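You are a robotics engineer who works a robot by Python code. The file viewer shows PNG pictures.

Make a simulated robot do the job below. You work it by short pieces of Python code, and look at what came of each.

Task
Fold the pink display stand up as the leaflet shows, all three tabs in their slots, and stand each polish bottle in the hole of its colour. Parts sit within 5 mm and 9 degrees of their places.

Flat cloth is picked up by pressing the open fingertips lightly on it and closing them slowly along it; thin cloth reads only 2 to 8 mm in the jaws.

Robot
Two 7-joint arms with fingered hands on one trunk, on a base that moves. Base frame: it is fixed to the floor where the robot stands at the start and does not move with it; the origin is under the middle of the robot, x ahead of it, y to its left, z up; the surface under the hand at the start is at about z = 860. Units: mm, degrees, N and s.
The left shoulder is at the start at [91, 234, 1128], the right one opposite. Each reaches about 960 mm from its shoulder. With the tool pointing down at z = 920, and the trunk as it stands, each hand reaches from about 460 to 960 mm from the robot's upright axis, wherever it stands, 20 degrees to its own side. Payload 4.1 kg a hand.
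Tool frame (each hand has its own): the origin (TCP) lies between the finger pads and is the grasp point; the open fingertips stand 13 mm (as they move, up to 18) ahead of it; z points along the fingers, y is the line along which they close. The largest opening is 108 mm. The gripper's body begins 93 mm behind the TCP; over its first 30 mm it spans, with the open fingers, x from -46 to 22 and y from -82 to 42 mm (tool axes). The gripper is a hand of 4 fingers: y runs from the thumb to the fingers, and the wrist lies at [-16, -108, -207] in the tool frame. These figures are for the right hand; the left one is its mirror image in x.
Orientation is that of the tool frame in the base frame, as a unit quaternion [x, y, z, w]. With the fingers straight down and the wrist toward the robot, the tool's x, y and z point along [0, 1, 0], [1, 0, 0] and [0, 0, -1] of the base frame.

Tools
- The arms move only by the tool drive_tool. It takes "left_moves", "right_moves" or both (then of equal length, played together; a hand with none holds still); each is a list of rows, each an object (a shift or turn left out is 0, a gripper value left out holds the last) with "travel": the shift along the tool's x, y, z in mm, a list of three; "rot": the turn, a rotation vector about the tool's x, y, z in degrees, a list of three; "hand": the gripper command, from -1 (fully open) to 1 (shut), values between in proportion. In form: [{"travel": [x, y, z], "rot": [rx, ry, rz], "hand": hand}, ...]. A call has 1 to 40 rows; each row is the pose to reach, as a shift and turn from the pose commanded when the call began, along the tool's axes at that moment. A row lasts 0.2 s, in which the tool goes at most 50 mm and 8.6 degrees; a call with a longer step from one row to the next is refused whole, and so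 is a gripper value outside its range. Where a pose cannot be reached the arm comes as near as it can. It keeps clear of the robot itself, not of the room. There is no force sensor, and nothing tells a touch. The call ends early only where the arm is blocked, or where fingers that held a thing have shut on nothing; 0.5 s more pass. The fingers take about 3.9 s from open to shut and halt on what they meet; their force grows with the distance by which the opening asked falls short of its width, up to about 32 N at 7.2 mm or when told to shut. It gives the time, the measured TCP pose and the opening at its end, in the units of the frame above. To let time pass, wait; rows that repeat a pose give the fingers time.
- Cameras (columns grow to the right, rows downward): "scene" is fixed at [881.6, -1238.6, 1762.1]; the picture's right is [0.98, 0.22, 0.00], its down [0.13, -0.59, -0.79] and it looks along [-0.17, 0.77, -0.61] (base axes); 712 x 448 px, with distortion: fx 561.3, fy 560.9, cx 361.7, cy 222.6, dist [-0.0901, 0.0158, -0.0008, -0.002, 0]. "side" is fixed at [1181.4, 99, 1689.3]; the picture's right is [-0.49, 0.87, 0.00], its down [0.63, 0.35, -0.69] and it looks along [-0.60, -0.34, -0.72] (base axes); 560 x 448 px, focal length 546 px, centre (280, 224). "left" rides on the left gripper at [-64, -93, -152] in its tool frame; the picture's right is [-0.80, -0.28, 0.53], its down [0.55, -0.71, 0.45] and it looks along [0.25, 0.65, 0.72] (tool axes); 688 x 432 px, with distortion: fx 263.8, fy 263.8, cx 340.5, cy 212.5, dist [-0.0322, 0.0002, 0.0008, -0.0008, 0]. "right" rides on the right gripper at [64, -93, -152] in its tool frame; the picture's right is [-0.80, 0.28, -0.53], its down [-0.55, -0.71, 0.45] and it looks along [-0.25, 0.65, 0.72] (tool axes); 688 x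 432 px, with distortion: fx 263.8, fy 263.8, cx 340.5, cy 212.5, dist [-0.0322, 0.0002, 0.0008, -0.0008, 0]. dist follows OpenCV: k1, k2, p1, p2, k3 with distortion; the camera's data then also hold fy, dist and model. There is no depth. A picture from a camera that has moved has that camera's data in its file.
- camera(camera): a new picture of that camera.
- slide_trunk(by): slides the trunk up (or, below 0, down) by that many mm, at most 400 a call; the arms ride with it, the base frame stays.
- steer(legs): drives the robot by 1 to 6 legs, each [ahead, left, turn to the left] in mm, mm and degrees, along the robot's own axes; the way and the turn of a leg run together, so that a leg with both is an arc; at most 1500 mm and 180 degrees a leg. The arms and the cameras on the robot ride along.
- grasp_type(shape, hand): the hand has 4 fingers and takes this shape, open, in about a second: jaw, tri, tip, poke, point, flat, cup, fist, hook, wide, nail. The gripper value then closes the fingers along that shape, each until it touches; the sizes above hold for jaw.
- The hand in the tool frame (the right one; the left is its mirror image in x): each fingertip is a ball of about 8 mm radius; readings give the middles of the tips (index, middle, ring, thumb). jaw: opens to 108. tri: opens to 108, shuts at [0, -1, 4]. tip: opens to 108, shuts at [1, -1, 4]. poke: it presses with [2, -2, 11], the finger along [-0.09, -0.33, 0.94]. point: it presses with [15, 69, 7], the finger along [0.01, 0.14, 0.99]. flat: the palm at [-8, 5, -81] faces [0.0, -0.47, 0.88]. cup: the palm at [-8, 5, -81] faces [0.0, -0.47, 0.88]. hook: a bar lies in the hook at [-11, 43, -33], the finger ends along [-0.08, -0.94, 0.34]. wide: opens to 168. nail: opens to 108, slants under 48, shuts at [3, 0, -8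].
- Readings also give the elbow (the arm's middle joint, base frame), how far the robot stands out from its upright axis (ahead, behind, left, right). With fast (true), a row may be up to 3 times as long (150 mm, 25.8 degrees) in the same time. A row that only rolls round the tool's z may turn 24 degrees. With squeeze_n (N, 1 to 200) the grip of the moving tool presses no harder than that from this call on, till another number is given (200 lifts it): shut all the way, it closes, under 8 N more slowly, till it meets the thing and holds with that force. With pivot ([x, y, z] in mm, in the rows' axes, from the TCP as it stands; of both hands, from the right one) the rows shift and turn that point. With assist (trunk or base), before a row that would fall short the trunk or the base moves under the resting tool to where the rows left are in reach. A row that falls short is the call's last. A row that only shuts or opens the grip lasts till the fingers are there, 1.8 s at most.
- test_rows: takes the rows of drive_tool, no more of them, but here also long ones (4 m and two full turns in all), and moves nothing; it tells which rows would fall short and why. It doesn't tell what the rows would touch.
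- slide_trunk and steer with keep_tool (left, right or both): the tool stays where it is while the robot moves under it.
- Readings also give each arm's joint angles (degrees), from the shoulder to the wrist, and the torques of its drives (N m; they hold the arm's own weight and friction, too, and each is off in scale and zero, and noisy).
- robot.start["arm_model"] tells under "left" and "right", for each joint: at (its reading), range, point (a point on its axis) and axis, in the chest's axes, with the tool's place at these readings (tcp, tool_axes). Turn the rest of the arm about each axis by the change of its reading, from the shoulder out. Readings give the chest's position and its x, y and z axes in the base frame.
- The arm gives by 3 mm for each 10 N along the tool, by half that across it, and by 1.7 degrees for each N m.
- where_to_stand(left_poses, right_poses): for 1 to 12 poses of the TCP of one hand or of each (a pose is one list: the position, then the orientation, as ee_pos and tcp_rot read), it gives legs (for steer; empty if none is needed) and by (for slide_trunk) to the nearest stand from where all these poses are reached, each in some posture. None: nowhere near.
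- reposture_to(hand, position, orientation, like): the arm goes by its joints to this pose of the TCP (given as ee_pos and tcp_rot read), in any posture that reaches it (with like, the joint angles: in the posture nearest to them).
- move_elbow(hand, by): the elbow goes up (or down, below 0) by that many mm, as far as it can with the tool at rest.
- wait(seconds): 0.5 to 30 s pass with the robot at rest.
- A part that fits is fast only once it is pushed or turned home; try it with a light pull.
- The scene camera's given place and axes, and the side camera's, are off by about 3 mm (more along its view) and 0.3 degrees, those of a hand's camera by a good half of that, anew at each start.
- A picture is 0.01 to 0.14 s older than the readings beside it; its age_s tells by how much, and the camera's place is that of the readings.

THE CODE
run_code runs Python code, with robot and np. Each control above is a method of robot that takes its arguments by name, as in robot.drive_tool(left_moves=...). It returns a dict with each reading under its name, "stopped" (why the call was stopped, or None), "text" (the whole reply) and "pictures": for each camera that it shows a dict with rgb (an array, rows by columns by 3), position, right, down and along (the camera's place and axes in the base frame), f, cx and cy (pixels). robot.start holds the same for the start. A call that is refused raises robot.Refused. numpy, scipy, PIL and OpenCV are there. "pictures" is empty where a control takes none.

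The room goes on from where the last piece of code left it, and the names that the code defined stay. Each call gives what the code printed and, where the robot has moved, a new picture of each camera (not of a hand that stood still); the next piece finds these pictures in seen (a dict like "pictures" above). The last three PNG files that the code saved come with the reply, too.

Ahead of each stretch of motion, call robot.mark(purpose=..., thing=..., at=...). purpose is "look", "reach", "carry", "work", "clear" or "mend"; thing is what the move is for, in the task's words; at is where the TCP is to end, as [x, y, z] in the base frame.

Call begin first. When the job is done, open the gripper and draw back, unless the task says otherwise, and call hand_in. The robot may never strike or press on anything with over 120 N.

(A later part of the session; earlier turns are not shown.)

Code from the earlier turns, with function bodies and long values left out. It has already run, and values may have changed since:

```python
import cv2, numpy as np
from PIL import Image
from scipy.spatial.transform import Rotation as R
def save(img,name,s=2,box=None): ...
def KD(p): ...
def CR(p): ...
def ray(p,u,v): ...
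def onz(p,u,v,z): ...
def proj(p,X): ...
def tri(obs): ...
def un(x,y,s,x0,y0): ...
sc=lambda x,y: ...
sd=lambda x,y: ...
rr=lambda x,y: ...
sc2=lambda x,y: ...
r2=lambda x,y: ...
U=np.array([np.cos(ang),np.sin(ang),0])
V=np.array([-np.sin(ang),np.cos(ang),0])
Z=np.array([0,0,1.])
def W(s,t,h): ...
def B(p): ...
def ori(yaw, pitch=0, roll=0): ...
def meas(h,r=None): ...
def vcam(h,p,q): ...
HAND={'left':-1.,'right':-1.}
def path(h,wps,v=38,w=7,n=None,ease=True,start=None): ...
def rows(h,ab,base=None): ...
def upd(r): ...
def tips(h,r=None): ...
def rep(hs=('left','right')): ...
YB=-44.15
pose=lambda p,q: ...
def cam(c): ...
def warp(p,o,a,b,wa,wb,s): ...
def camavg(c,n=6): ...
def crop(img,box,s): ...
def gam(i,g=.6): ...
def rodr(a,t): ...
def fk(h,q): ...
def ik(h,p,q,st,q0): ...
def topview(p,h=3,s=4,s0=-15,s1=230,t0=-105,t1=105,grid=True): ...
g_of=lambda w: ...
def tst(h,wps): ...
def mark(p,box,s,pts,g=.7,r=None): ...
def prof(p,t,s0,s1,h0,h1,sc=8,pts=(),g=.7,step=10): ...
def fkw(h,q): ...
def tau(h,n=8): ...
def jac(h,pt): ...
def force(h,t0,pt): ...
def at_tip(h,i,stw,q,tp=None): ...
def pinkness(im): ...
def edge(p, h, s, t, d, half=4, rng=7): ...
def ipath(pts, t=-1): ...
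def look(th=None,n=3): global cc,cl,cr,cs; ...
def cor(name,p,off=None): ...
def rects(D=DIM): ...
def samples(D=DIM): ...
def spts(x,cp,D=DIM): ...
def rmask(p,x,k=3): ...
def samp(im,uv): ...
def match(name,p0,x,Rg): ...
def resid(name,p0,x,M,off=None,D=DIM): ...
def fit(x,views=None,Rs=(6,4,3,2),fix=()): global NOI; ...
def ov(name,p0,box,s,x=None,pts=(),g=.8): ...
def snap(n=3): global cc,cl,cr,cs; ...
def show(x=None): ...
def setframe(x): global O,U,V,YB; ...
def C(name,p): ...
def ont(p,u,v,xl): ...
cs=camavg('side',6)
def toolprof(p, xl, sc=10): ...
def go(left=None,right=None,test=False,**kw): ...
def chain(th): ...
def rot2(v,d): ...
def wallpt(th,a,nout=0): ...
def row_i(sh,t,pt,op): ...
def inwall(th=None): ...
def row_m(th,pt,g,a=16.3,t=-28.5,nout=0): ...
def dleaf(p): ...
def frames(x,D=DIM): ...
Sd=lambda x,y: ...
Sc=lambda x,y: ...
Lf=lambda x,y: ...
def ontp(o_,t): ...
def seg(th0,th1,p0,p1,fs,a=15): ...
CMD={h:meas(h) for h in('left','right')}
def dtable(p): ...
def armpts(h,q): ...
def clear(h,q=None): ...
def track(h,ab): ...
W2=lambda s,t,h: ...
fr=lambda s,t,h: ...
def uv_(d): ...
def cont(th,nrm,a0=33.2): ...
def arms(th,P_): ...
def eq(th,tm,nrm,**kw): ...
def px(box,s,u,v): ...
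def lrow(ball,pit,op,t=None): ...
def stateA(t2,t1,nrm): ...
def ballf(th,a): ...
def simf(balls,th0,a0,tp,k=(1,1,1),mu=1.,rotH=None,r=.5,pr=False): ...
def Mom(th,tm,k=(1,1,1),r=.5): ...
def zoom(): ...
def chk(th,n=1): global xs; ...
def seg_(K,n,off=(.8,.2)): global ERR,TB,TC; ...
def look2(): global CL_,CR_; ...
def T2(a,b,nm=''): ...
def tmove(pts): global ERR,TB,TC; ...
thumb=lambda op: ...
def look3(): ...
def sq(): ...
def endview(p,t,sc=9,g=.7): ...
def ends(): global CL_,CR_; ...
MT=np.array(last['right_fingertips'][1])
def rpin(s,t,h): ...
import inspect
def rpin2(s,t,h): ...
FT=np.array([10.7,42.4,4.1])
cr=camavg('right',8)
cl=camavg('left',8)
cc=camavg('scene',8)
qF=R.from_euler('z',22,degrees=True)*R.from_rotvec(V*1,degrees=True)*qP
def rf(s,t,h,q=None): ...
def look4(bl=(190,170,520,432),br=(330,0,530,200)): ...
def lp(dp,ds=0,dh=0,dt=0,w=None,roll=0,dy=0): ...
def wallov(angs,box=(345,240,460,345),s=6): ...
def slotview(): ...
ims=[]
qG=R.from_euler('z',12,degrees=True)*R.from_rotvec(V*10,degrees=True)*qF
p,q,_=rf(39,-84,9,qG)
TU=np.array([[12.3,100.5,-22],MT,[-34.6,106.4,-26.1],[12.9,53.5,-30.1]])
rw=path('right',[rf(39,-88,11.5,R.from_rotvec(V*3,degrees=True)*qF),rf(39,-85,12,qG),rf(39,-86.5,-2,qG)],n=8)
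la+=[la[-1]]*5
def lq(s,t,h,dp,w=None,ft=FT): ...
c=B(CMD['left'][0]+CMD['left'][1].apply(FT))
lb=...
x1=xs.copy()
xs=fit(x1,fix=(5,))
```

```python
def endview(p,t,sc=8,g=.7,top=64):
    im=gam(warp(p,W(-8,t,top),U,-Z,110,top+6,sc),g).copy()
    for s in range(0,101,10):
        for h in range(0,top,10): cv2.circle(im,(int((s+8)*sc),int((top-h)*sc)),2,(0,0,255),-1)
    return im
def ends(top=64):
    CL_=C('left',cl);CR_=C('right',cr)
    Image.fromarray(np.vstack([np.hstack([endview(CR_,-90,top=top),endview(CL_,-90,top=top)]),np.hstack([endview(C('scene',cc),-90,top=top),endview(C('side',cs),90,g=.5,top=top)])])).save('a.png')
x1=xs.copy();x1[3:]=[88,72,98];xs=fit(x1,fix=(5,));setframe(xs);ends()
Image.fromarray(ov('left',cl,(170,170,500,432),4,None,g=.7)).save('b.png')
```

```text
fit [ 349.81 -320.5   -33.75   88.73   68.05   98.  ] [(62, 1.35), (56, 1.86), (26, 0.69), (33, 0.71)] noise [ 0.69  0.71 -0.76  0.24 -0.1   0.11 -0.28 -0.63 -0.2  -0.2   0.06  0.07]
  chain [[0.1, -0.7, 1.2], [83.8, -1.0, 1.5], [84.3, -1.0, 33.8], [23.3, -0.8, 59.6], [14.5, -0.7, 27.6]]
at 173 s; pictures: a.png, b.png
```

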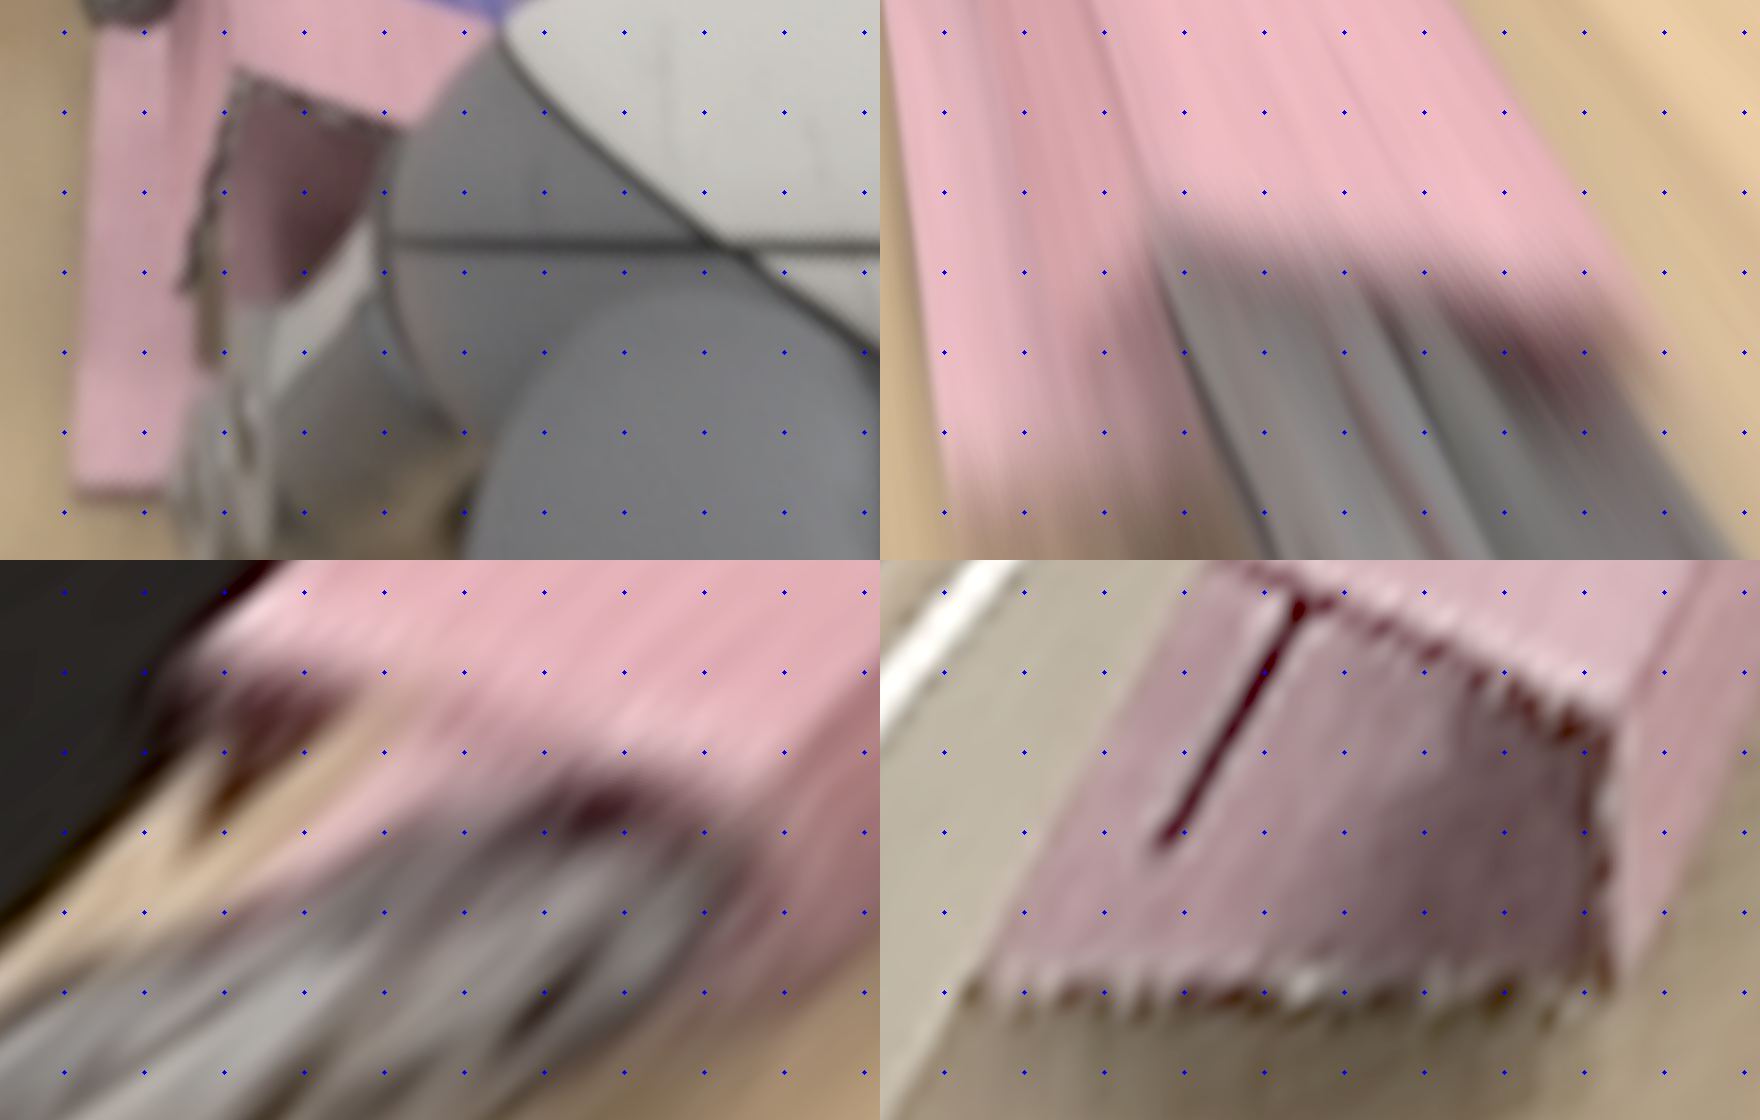

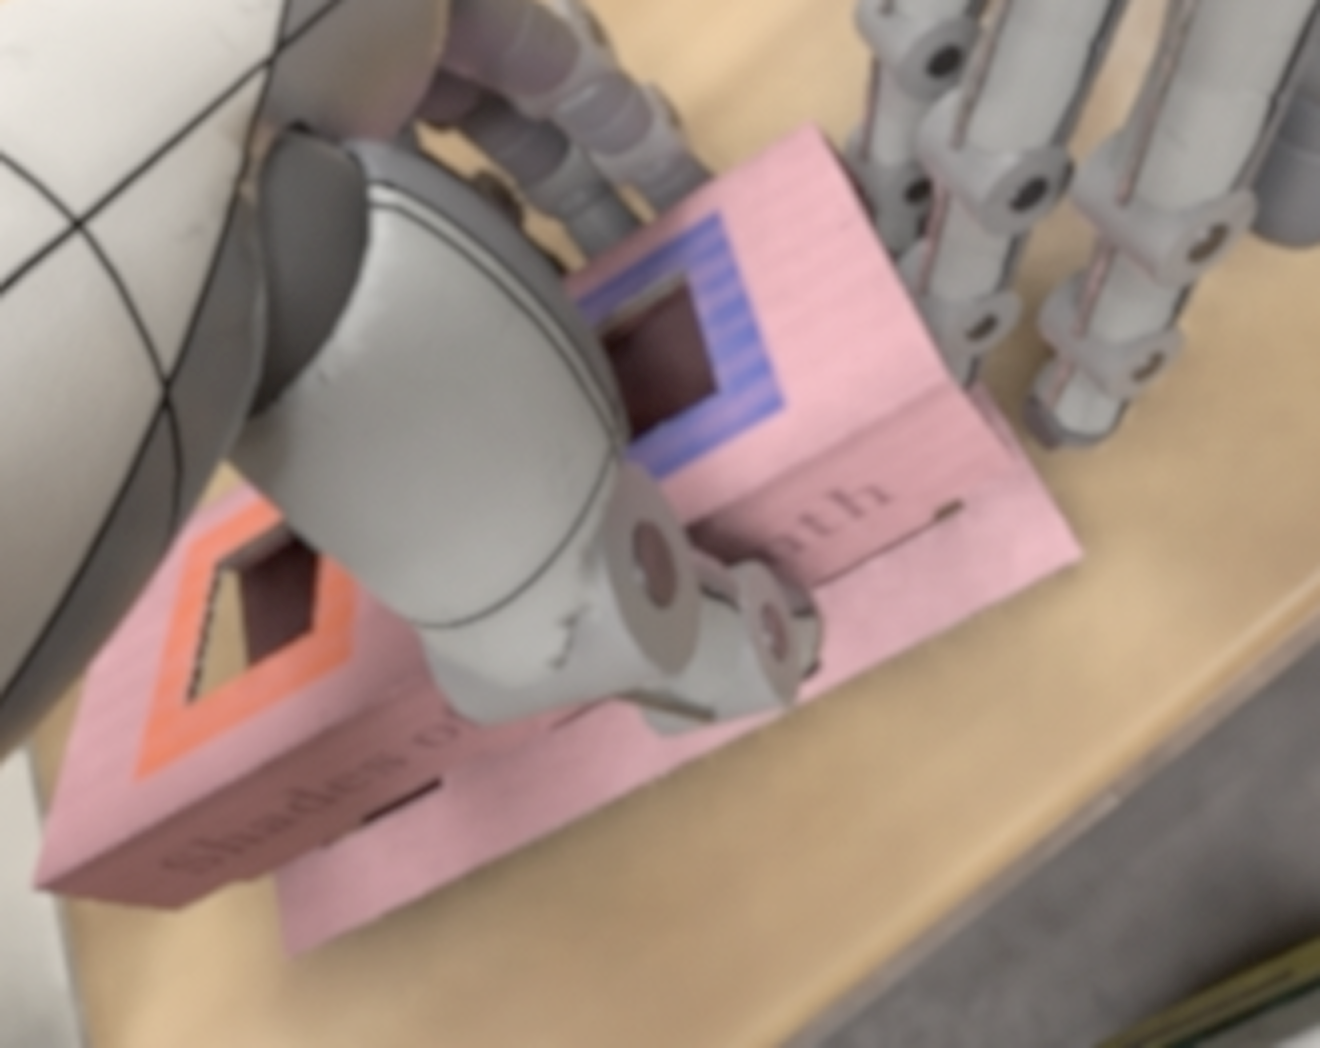

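```python
CR_=C('right',cr)
a=endview(CR_,-45,sc=10,top=90)
for P in([(21,58.2),(14,30)],[(21,58.2),(43,50.3)]):
    cv2.line(a,*[(int((s+8)*10),int((90-h)*10)) for s,h in P],(0,255,0),1)
for s,t,h in B(tips('left')): cv2.circle(a,(int((s+8)*10),int((90-h)*10)),80,(255,0,0),1)
Image.fromarray(a).save('a.png')
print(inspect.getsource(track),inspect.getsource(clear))
for dp in(-18,-25,-30):
    lb=path('left',[lq(91,-38,27,dp)]);print(dp);track('left',lb);go(left=lb,test=True)
```

```text
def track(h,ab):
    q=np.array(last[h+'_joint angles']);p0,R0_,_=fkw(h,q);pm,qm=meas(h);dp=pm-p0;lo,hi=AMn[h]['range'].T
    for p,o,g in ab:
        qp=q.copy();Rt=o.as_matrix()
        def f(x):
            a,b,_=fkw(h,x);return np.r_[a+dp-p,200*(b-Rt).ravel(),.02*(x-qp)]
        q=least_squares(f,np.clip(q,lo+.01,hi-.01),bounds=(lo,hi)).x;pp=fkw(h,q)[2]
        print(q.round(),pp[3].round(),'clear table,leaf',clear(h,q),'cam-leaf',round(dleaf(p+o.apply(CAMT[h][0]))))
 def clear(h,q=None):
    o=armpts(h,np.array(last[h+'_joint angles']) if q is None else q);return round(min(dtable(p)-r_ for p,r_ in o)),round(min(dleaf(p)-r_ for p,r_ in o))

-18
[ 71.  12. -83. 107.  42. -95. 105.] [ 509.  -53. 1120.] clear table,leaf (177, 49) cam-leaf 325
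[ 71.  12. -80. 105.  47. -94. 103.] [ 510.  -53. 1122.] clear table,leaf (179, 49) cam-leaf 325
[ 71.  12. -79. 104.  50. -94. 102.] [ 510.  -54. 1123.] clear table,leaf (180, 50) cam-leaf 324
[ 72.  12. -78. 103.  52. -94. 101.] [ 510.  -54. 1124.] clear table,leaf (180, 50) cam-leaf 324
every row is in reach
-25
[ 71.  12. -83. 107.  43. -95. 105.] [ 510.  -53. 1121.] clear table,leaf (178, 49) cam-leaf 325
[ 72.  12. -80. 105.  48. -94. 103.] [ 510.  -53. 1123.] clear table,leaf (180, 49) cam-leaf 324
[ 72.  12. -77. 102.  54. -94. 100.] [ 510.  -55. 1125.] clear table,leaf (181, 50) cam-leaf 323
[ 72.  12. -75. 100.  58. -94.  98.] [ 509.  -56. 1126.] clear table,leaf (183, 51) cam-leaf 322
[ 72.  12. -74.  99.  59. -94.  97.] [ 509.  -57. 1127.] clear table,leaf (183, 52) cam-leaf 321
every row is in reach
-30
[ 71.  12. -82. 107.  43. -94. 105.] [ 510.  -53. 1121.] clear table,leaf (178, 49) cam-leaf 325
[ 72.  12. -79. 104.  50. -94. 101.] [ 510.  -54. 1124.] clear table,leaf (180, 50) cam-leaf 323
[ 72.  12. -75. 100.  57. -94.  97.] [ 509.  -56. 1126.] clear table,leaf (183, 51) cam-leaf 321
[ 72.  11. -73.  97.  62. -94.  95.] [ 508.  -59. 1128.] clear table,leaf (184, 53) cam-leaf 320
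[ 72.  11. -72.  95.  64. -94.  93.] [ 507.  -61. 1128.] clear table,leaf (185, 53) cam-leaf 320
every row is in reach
at 173 s; pictures: scene, side, a.png
```

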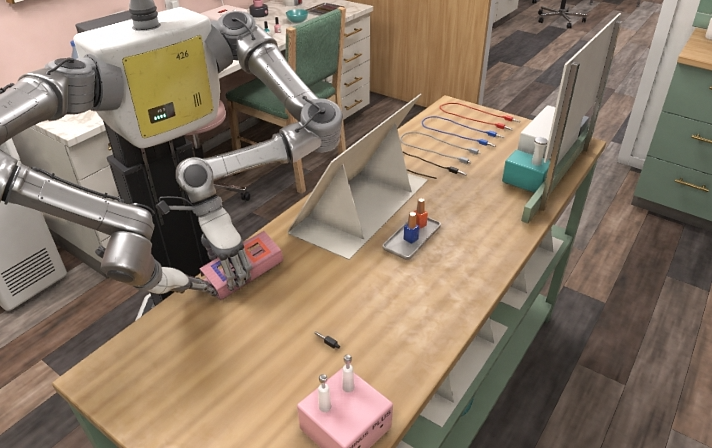

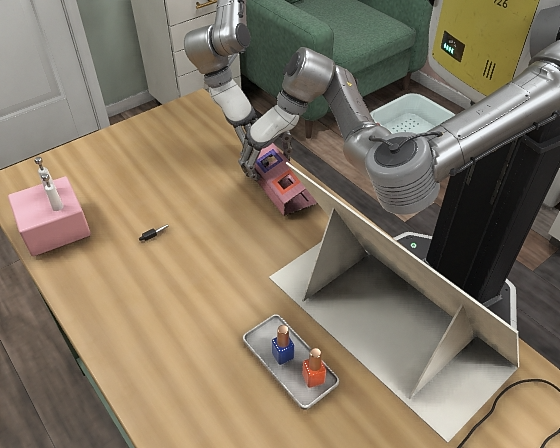

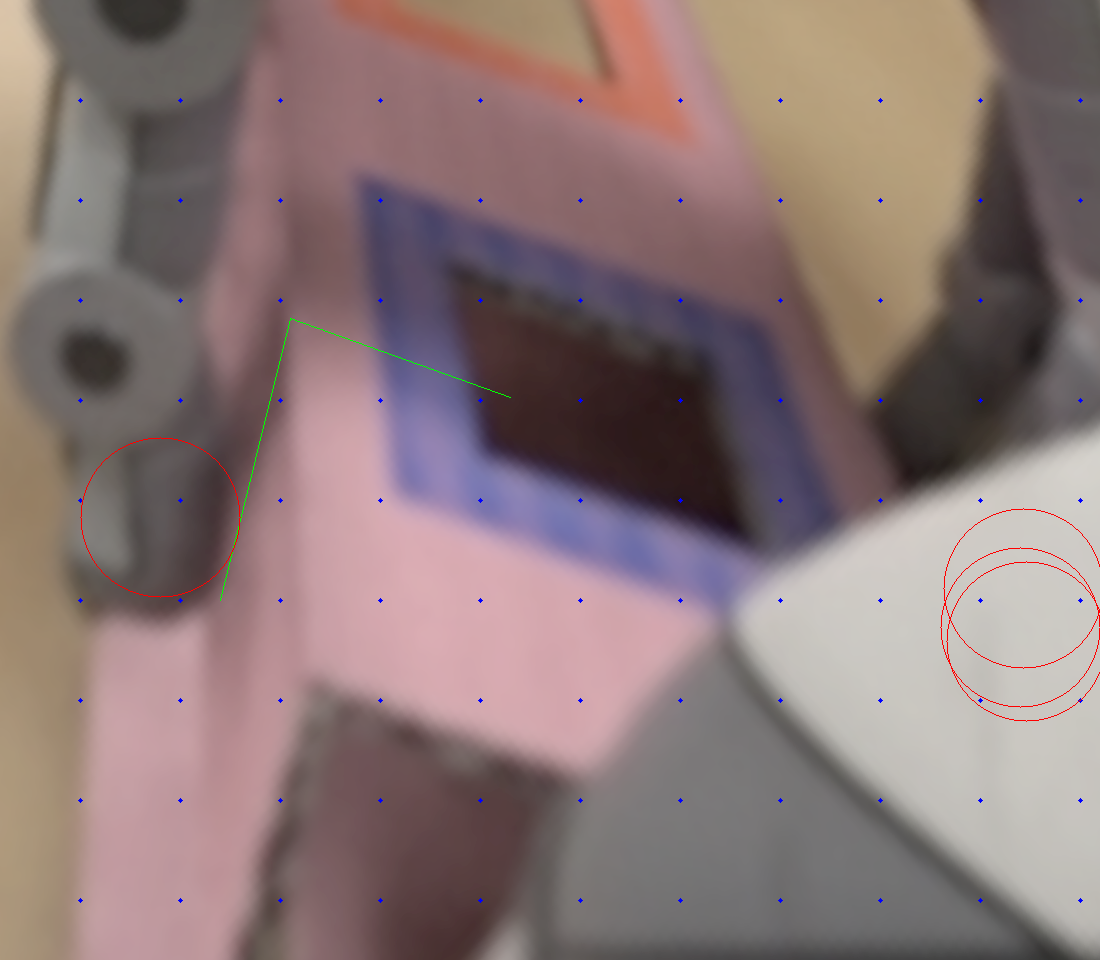

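```python
c=B(CMD['left'][0]+CMD['left'][1].apply(FT));print(c)
lb=path('left',[lq(c[0]-.5,c[1],26.5,-17),lq(c[0]-.5,c[1],25,-28)],n=6)
robot.mark(purpose='reach',thing='top of the display stand: thumb over its front edge',at=lb[-1][0].tolist())
r=go(left=lb)
def side45():
    CR_=C('right',cr);a=endview(CR_,-45,sc=10,top=90)
    ch=chain(xs[3:])
    for i in range(3): cv2.line(a,*[(int((s+8)*10),int((90-h)*10)) for s,h in ch[i:i+2]],(0,255,0),1)
    for s,t,h in B(tips('left')): cv2.circle(a,(int((s+8)*10),int((90-h)*10)),80,(255,0,0),1)
    Image.fromarray(a).save('c.png')
snap();xs=fit(xs,fix=(5,));setframe(xs);rep();ends(80);side45();Image.fromarray(ov('left',cl,(170,170,500,432),4,None,g=.7)).save('b.png')
```

```text
[ 92.63 -39.04  28.  ]
clock 174.4 stopped None
left pos [ 368.2 -392.1  909.1] B [ 55.07 -49.32  49.1 ] err [-1.64  0.73  0.57] rot err [-0.18 -0.4  -0.13] open 73.9
  tipsB [[93.3, -56.5, 24.6], [92.7, -39.1, 23.2], [94.1, -20.8, 28.1], [14.4, -45.4, 67.3]]
  tipsT [[-7.6, 45.2, 3.9], [9.8, 45.5, 5.2], [28.1, 44.6, 0.1], [4.4, -44.4, 2.8]]
  q [71.9, 11.3, -73.5, 96.9, 61.8, -93.1, 95.0] tau [23.96, 0.0, 10.32, 3.05, -0.38, 0.46, -0.1] elbow [505.9, -58.6, 1128.4]
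fit [ 347.88 -321.48  -31.97   89.71   46.97   98.  ] [(64, 0.64), (49, 0.54), (35, 1.14), (50, 0.94)] noise [ 0.84  0.26  2.49 -0.   -0.53  0.05 -0.31 -0.27  0.02 -0.04  0.12  0.05]
  chain [[-1.1, -1.9, 1.2], [82.6, 0.7, 1.5], [82.7, 0.7, 33.8], [34.2, -0.8, 79.0], [15.0, -1.4, 51.9]]
clock 174.4 stopped None
left pos [ 368.2 -392.1  909.1] B [ 54.63 -49.14  49.1 ] err [-1.62  0.79  0.57] rot err [-0.18 -0.4  -0.13] open 73.9
  tipsB [[92.7, -57.5, 24.6], [92.6, -40.1, 23.2], [94.5, -21.8, 28.1], [14.1, -44.0, 67.3]]
  tipsT [[-7.6, 45.2, 3.9], [9.8, 45.5, 5.2], [28.1, 44.6, 0.1], [4.4, -44.4, 2.8]]
  q [71.9, 11.3, -73.5, 96.9, 61.8, -93.1, 95.0] tau [23.96, 0.0, 10.32, 3.05, -0.38, 0.46, -0.1] elbow [505.9, -58.6, 1128.4]
right pos [ 276.7 -514.8  874.1] B [  41.98 -201.68   14.1 ] err [0.01 3.64 4.91] rot err [-2.52 -0.59 -0.76] open 0.0
  tipsB [[19.5, -99.9, 16.7], [40.3, -85.3, 9.3], [65.7, -90.9, 12.7], [25.6, -144.3, 33.6]]
  tipsT [[12.2, 100.9, -23.2], [-10.8, 114.0, -21.6], [-34.8, 104.6, -26.3], [12.9, 53.5, -30.1]]
  q [84.8, 72.2, -109.2, 114.1, 117.3, -43.7, -56.7] tau [13.25, 7.38, 3.67, -2.02, -1.23, -0.32, 0.41] elbow [25.0, -615.0, 1314.8]
at 174 s; pictures: scene, left, side, a.png, c.png, b.png
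```

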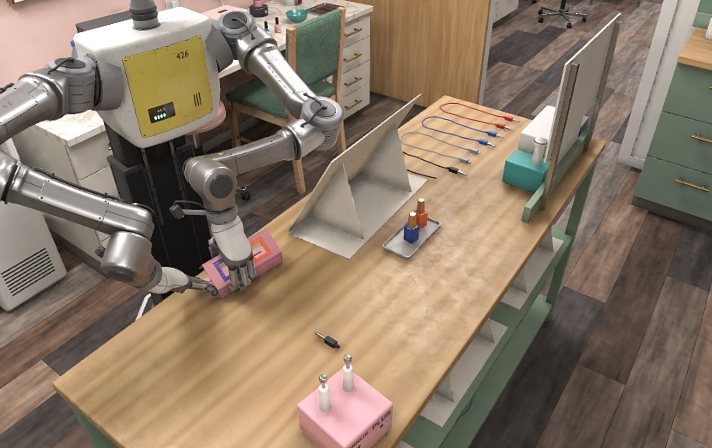

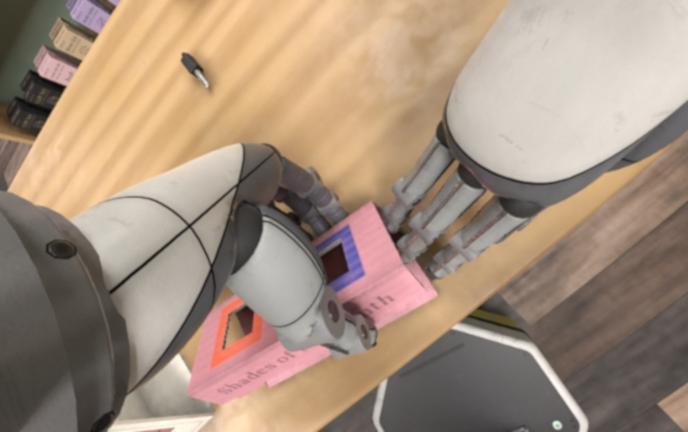

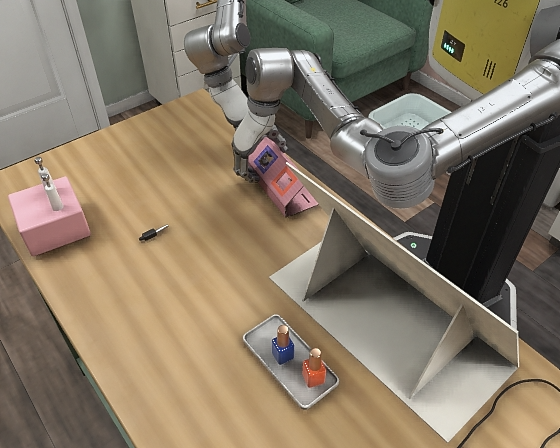

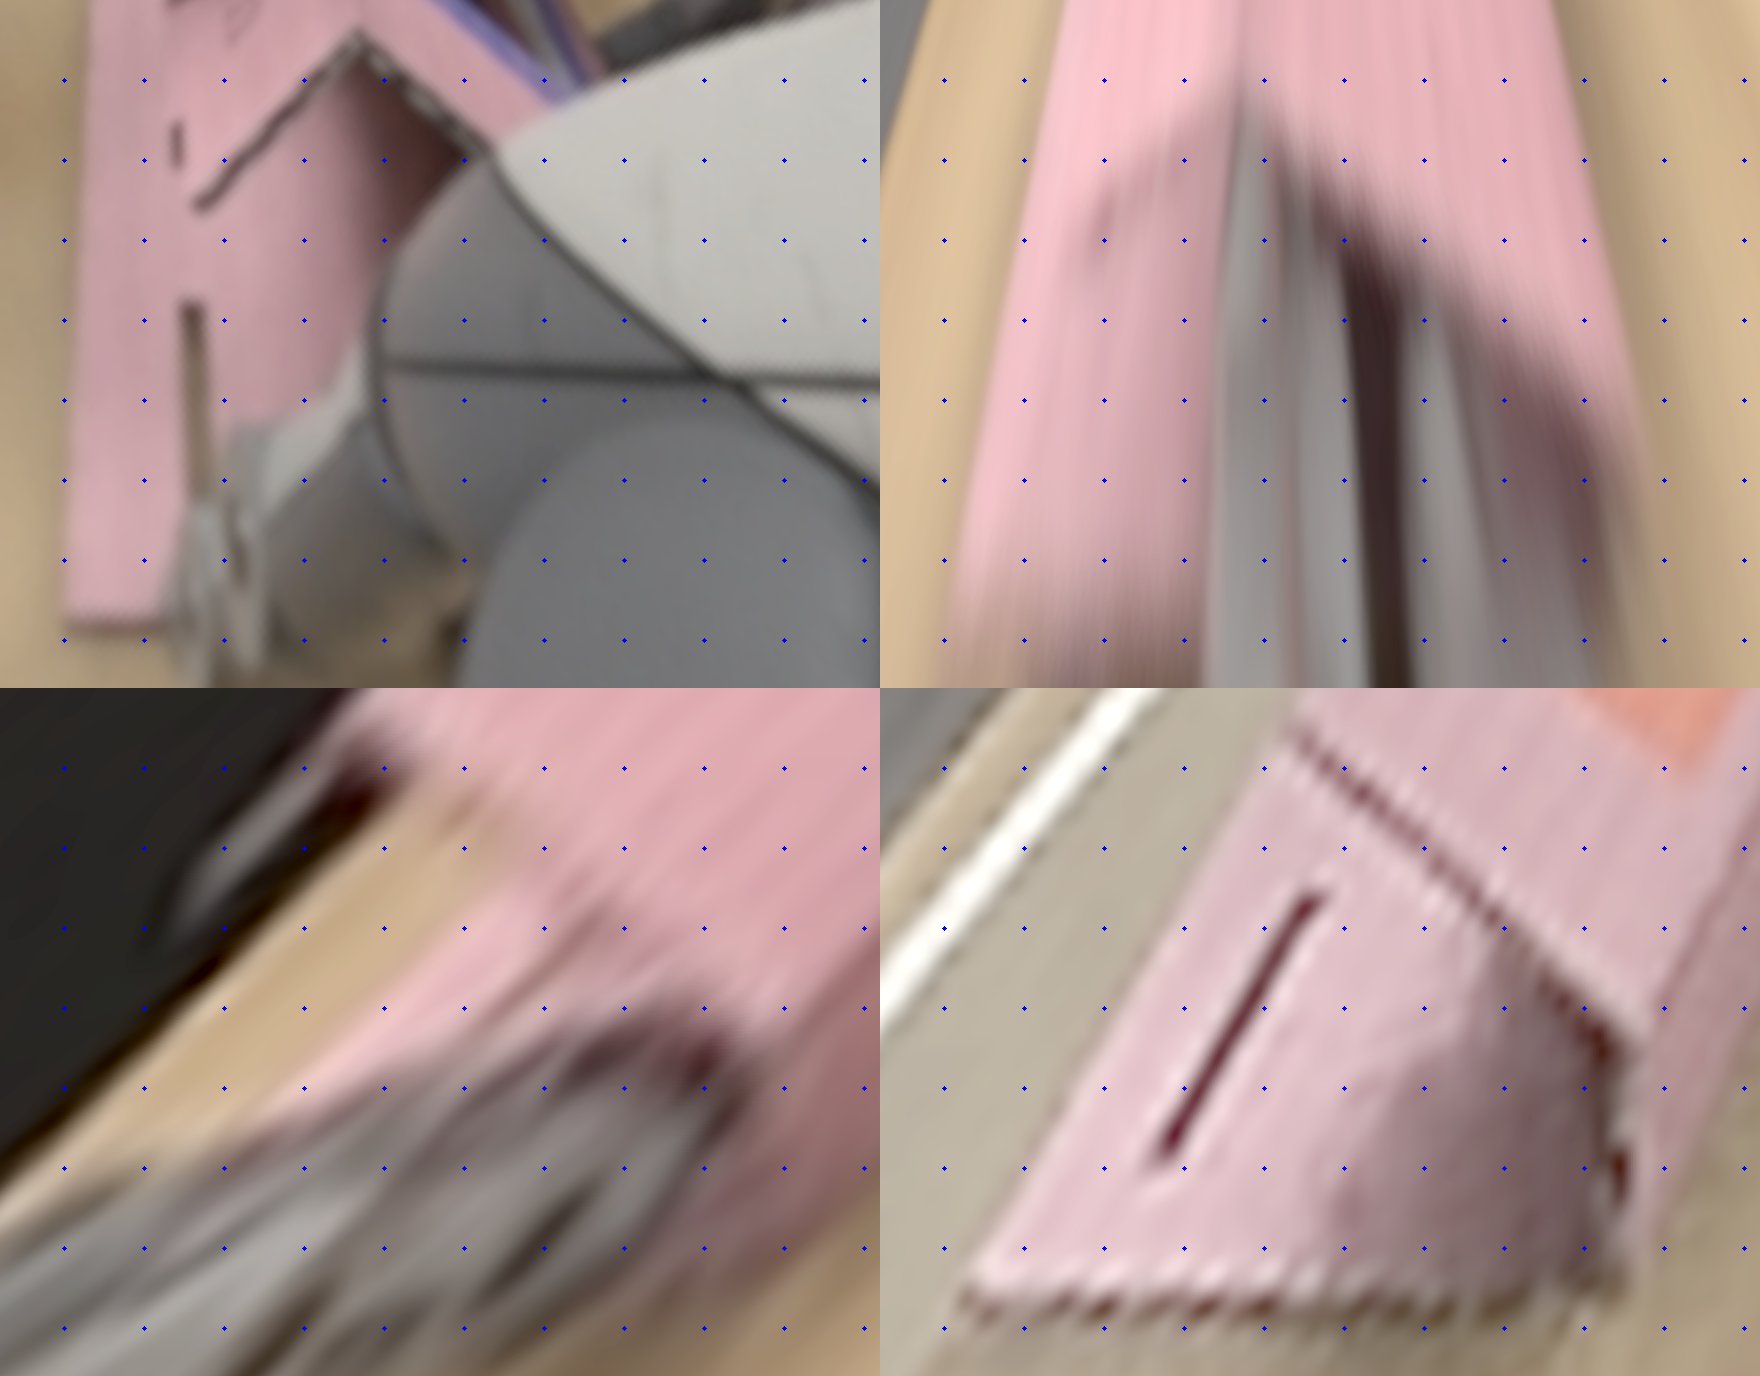

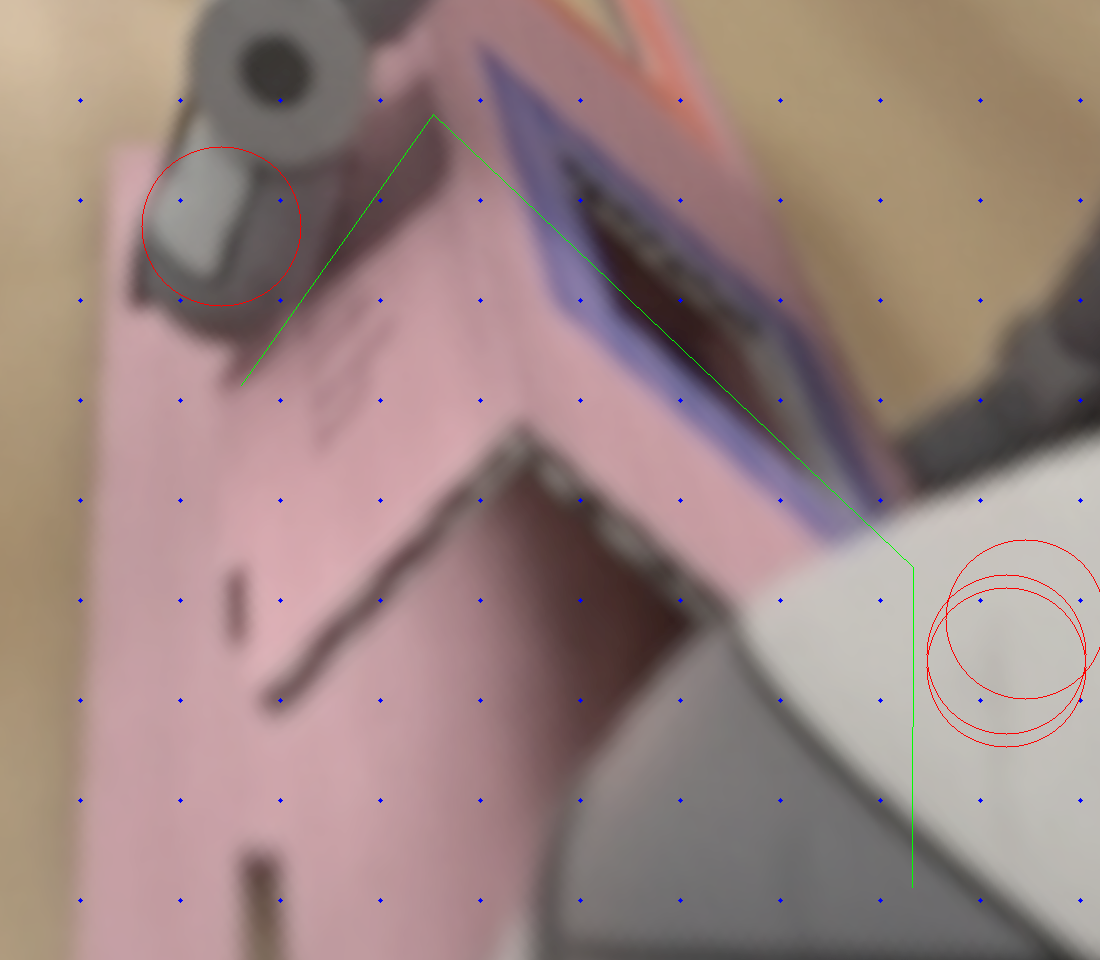

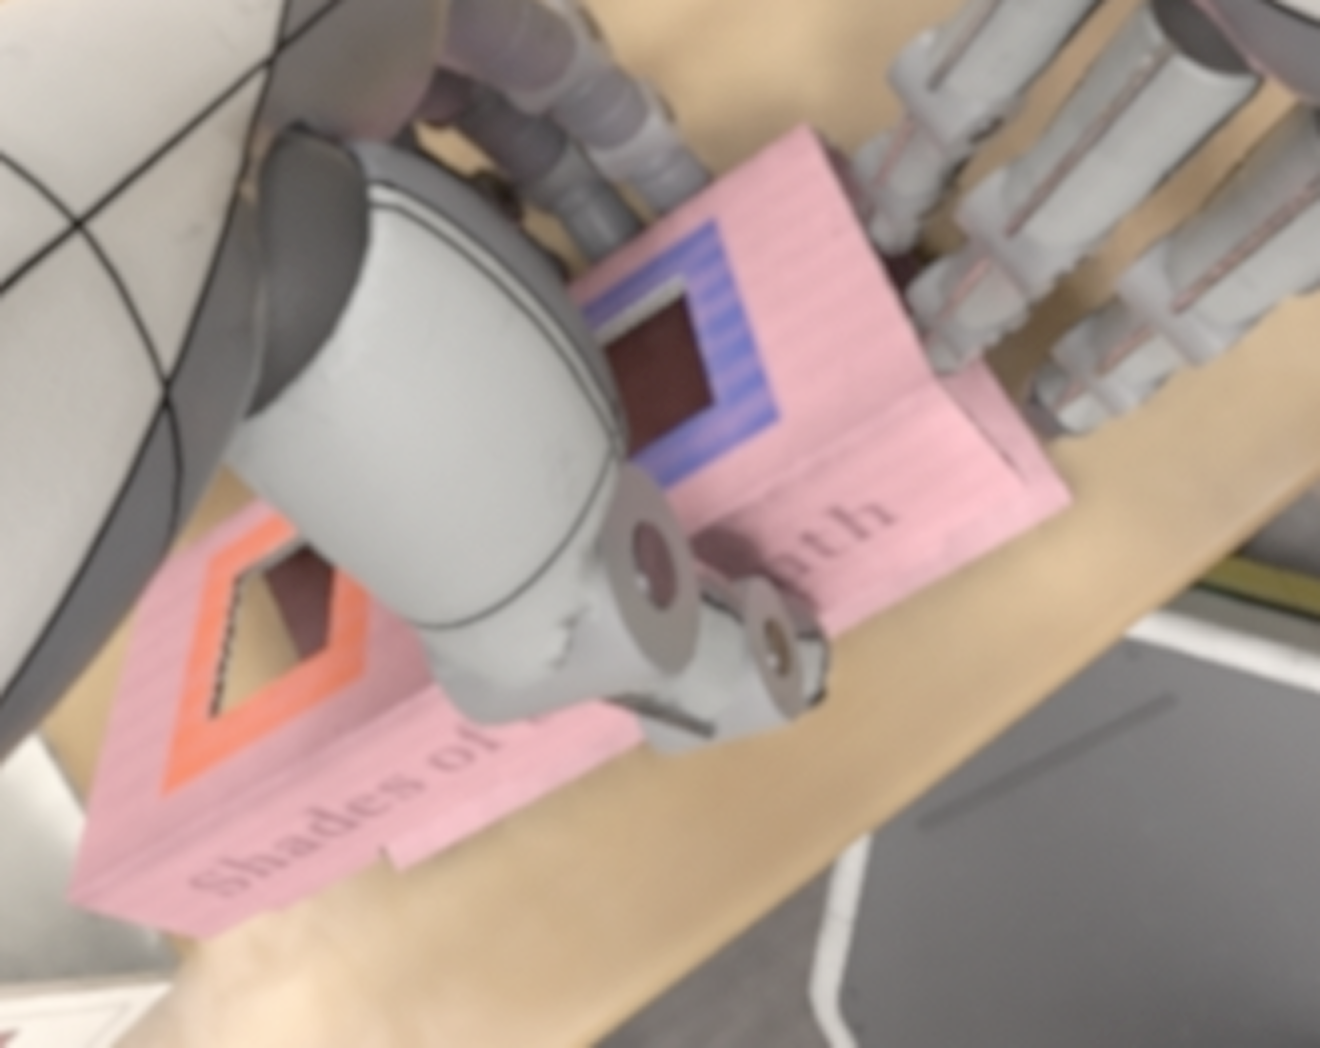

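```python
C2=np.array([83.3,33.8])
def arcpose(phi,fh,w,fy,ty,fs=93.2,t=-39.5,th3=91,a=22.6,out=8.3):
    f=np.radians(180-phi);c3=C2+66*np.array([np.cos(f),np.sin(f)]);g=f+np.radians(th3);wv=np.array([np.cos(g),np.sin(g)])
    tb=c3+a*wv+out*np.array([wv[1],-wv[0]]);d=np.array([fs,fh])-tb
    pit=np.degrees(np.arctan2(d[1],d[0]))+np.degrees(np.arctan2(4.6-2.9,fy-ty))
    print(phi,tb.round(1),round(np.linalg.norm(d),1),round(pit,1))
    q=ori(YL,pit);return (W(fs,t,fh)-q.apply([10,fy,4.6]),q,g_of(w))
YL=-32.5
print(B(CMD['left'][0]+CMD['left'][1].apply([10,45.2,4.6])))
wp=[arcpose(32,25,70,44.3,-43),arcpose(20,26,68.5,43.5,-42),arcpose(6,27,68.5,43.3,-41.5,fs=92.6)]
lb=path('left',wp,n=10);go(left=lb,test=True)
robot.mark(purpose='work',thing='top of the display stand: fold it over, tabs above the slots',at=lb[-1][0].tolist())
r=go(left=lb)
snap();x1=xs.copy();x1[3:]=[90,84,91];xs=fit(x1,fix=(5,));setframe(xs);rep();ends(50);side45();slotview()
```

```text
[ 94.22 -40.77  23.24]
32 [ 8.6 53.7] 89.4 -17.6
20 [ 6.1 37.7] 87.9 -6.5
6 [ 7.4 18.9] 85.6 6.6
every row is in reach
clock 177.0 stopped None
left pos [ 363.3 -386.9  884.8] B [ 47.72 -47.33  24.8 ] err [-1.24  1.77 -1.81] rot err [-0.09  0.01 -0.1 ] open 66.1
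  tipsB [[92.1, -56.1, 26.0], [91.0, -37.3, 25.9], [91.0, -19.4, 29.5], [10.3, -43.0, 17.5]]
  tipsT [[-8.4, 44.3, 4.0], [10.4, 43.0, 3.9], [28.3, 43.3, 0.3], [4.0, -38.0, 2.9]]
  q [71.6, 9.8, -93.6, 109.4, 25.7, -99.8, 116.6] tau [20.27, 1.48, 9.89, 3.31, -1.49, 0.38, -0.06] elbow [500.4, -63.1, 1110.0]
fit [ 348.27 -321.04  -31.85   92.9    79.21   91.  ] [(70, 0.6), (53, 1.27), (28, 0.99), (50, 0.76)] noise [ 0.09 -1.23 -0.08 -0.14  0.   -0.01  0.08 -0.29 -0.35 -0.09 -0.04 -0.  ]
  chain [[0.1, 0.6, 1.2], [83.8, 0.8, 1.6], [81.9, 0.8, 33.8], [16.2, 0.6, 42.6], [12.2, 0.6, 9.6]]
clock 177.0 stopped None
left pos [ 363.3 -386.9  884.8] B [ 47.52 -48.01  24.8 ] err [-1.24  1.77 -1.81] rot err [-0.09  0.01 -0.1 ] open 66.1
  tipsB [[91.9, -56.8, 26.0], [90.8, -38.0, 25.9], [90.8, -20.1, 29.5], [10.2, -43.6, 17.5]]
  tipsT [[-8.4, 44.3, 4.0], [10.4, 43.0, 3.9], [28.3, 43.3, 0.3], [4.0, -38.0, 2.9]]
  q [71.6, 9.8, -93.6, 109.4, 25.7, -99.8, 116.6] tau [20.27, 1.48, 9.89, 3.31, -1.49, 0.38, -0.06] elbow [500.4, -63.1, 1110.0]
right pos [ 276.4 -514.7  874. ] B [  41.13 -202.43   14.  ] err [-0.28  3.57  4.81] rot err [-2.4  -0.63 -0.86] open 0.0
  tipsB [[18.1, -100.4, 17.0], [40.4, -85.0, 8.4], [64.9, -91.6, 12.4], [24.8, -145.0, 33.4]]
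  tipsT [[12.8, 101.1, -23.8], [-11.9, 115.0, -21.4], [-34.8, 104.6, -26.3], [12.9, 53.5, -30.1]]
  q [84.9, 72.2, -109.2, 114.0, 117.4, -43.9, -56.8] tau [14.05, 7.54, 4.11, -2.2, -1.09, -0.12, 0.4] elbow [23.3, -615.8, 1313.2]
[(23.0, 0, 99), (22.5, -1, 92), (22.0, -3, 86), (21.5, -6, 81), (21.0, -9, 77), (20.5, -12, 74), (20.0, -14, 72), (19.5, -15, 73), (19.0, -14, 75), (18.5, -11, 83), (18.0, -6, 97), (17.5, -2, 113), (17.0, 0, 124), (16.5, 2, 130), (16.0, 3, 132), (15.5, 4, 132), (15.0, 4, 131), (14.5, 4, 130), (14.0, 4, 129), (13.5, 4, 128), (13.0, 4, 127), (12.5, 3, 126)]
[(23.0, -1, 84), (22.5, -2, 78), (22.0, -4, 71), (21.5, -6, 65), (21.0, -8, 61), (20.5, -10, 61), (20.0, -11, 62), (19.5, -11, 64), (19.0, -10, 69), (18.5, -8, 79), (18.0, -5, 94), (17.5, -2, 110), (17.0, 0, 121), (16.5, 1, 127), (16.0, 2, 129), (15.5, 2, 130), (15.0, 2, 129), (14.5, 2, 128), (14.0, 2, 128), (13.5, 2, 126), (13.0, 2, 125), (12.5, 2, 123)]
at 177 s; pictures: scene, left, side, a.png, c.png, b.png
```

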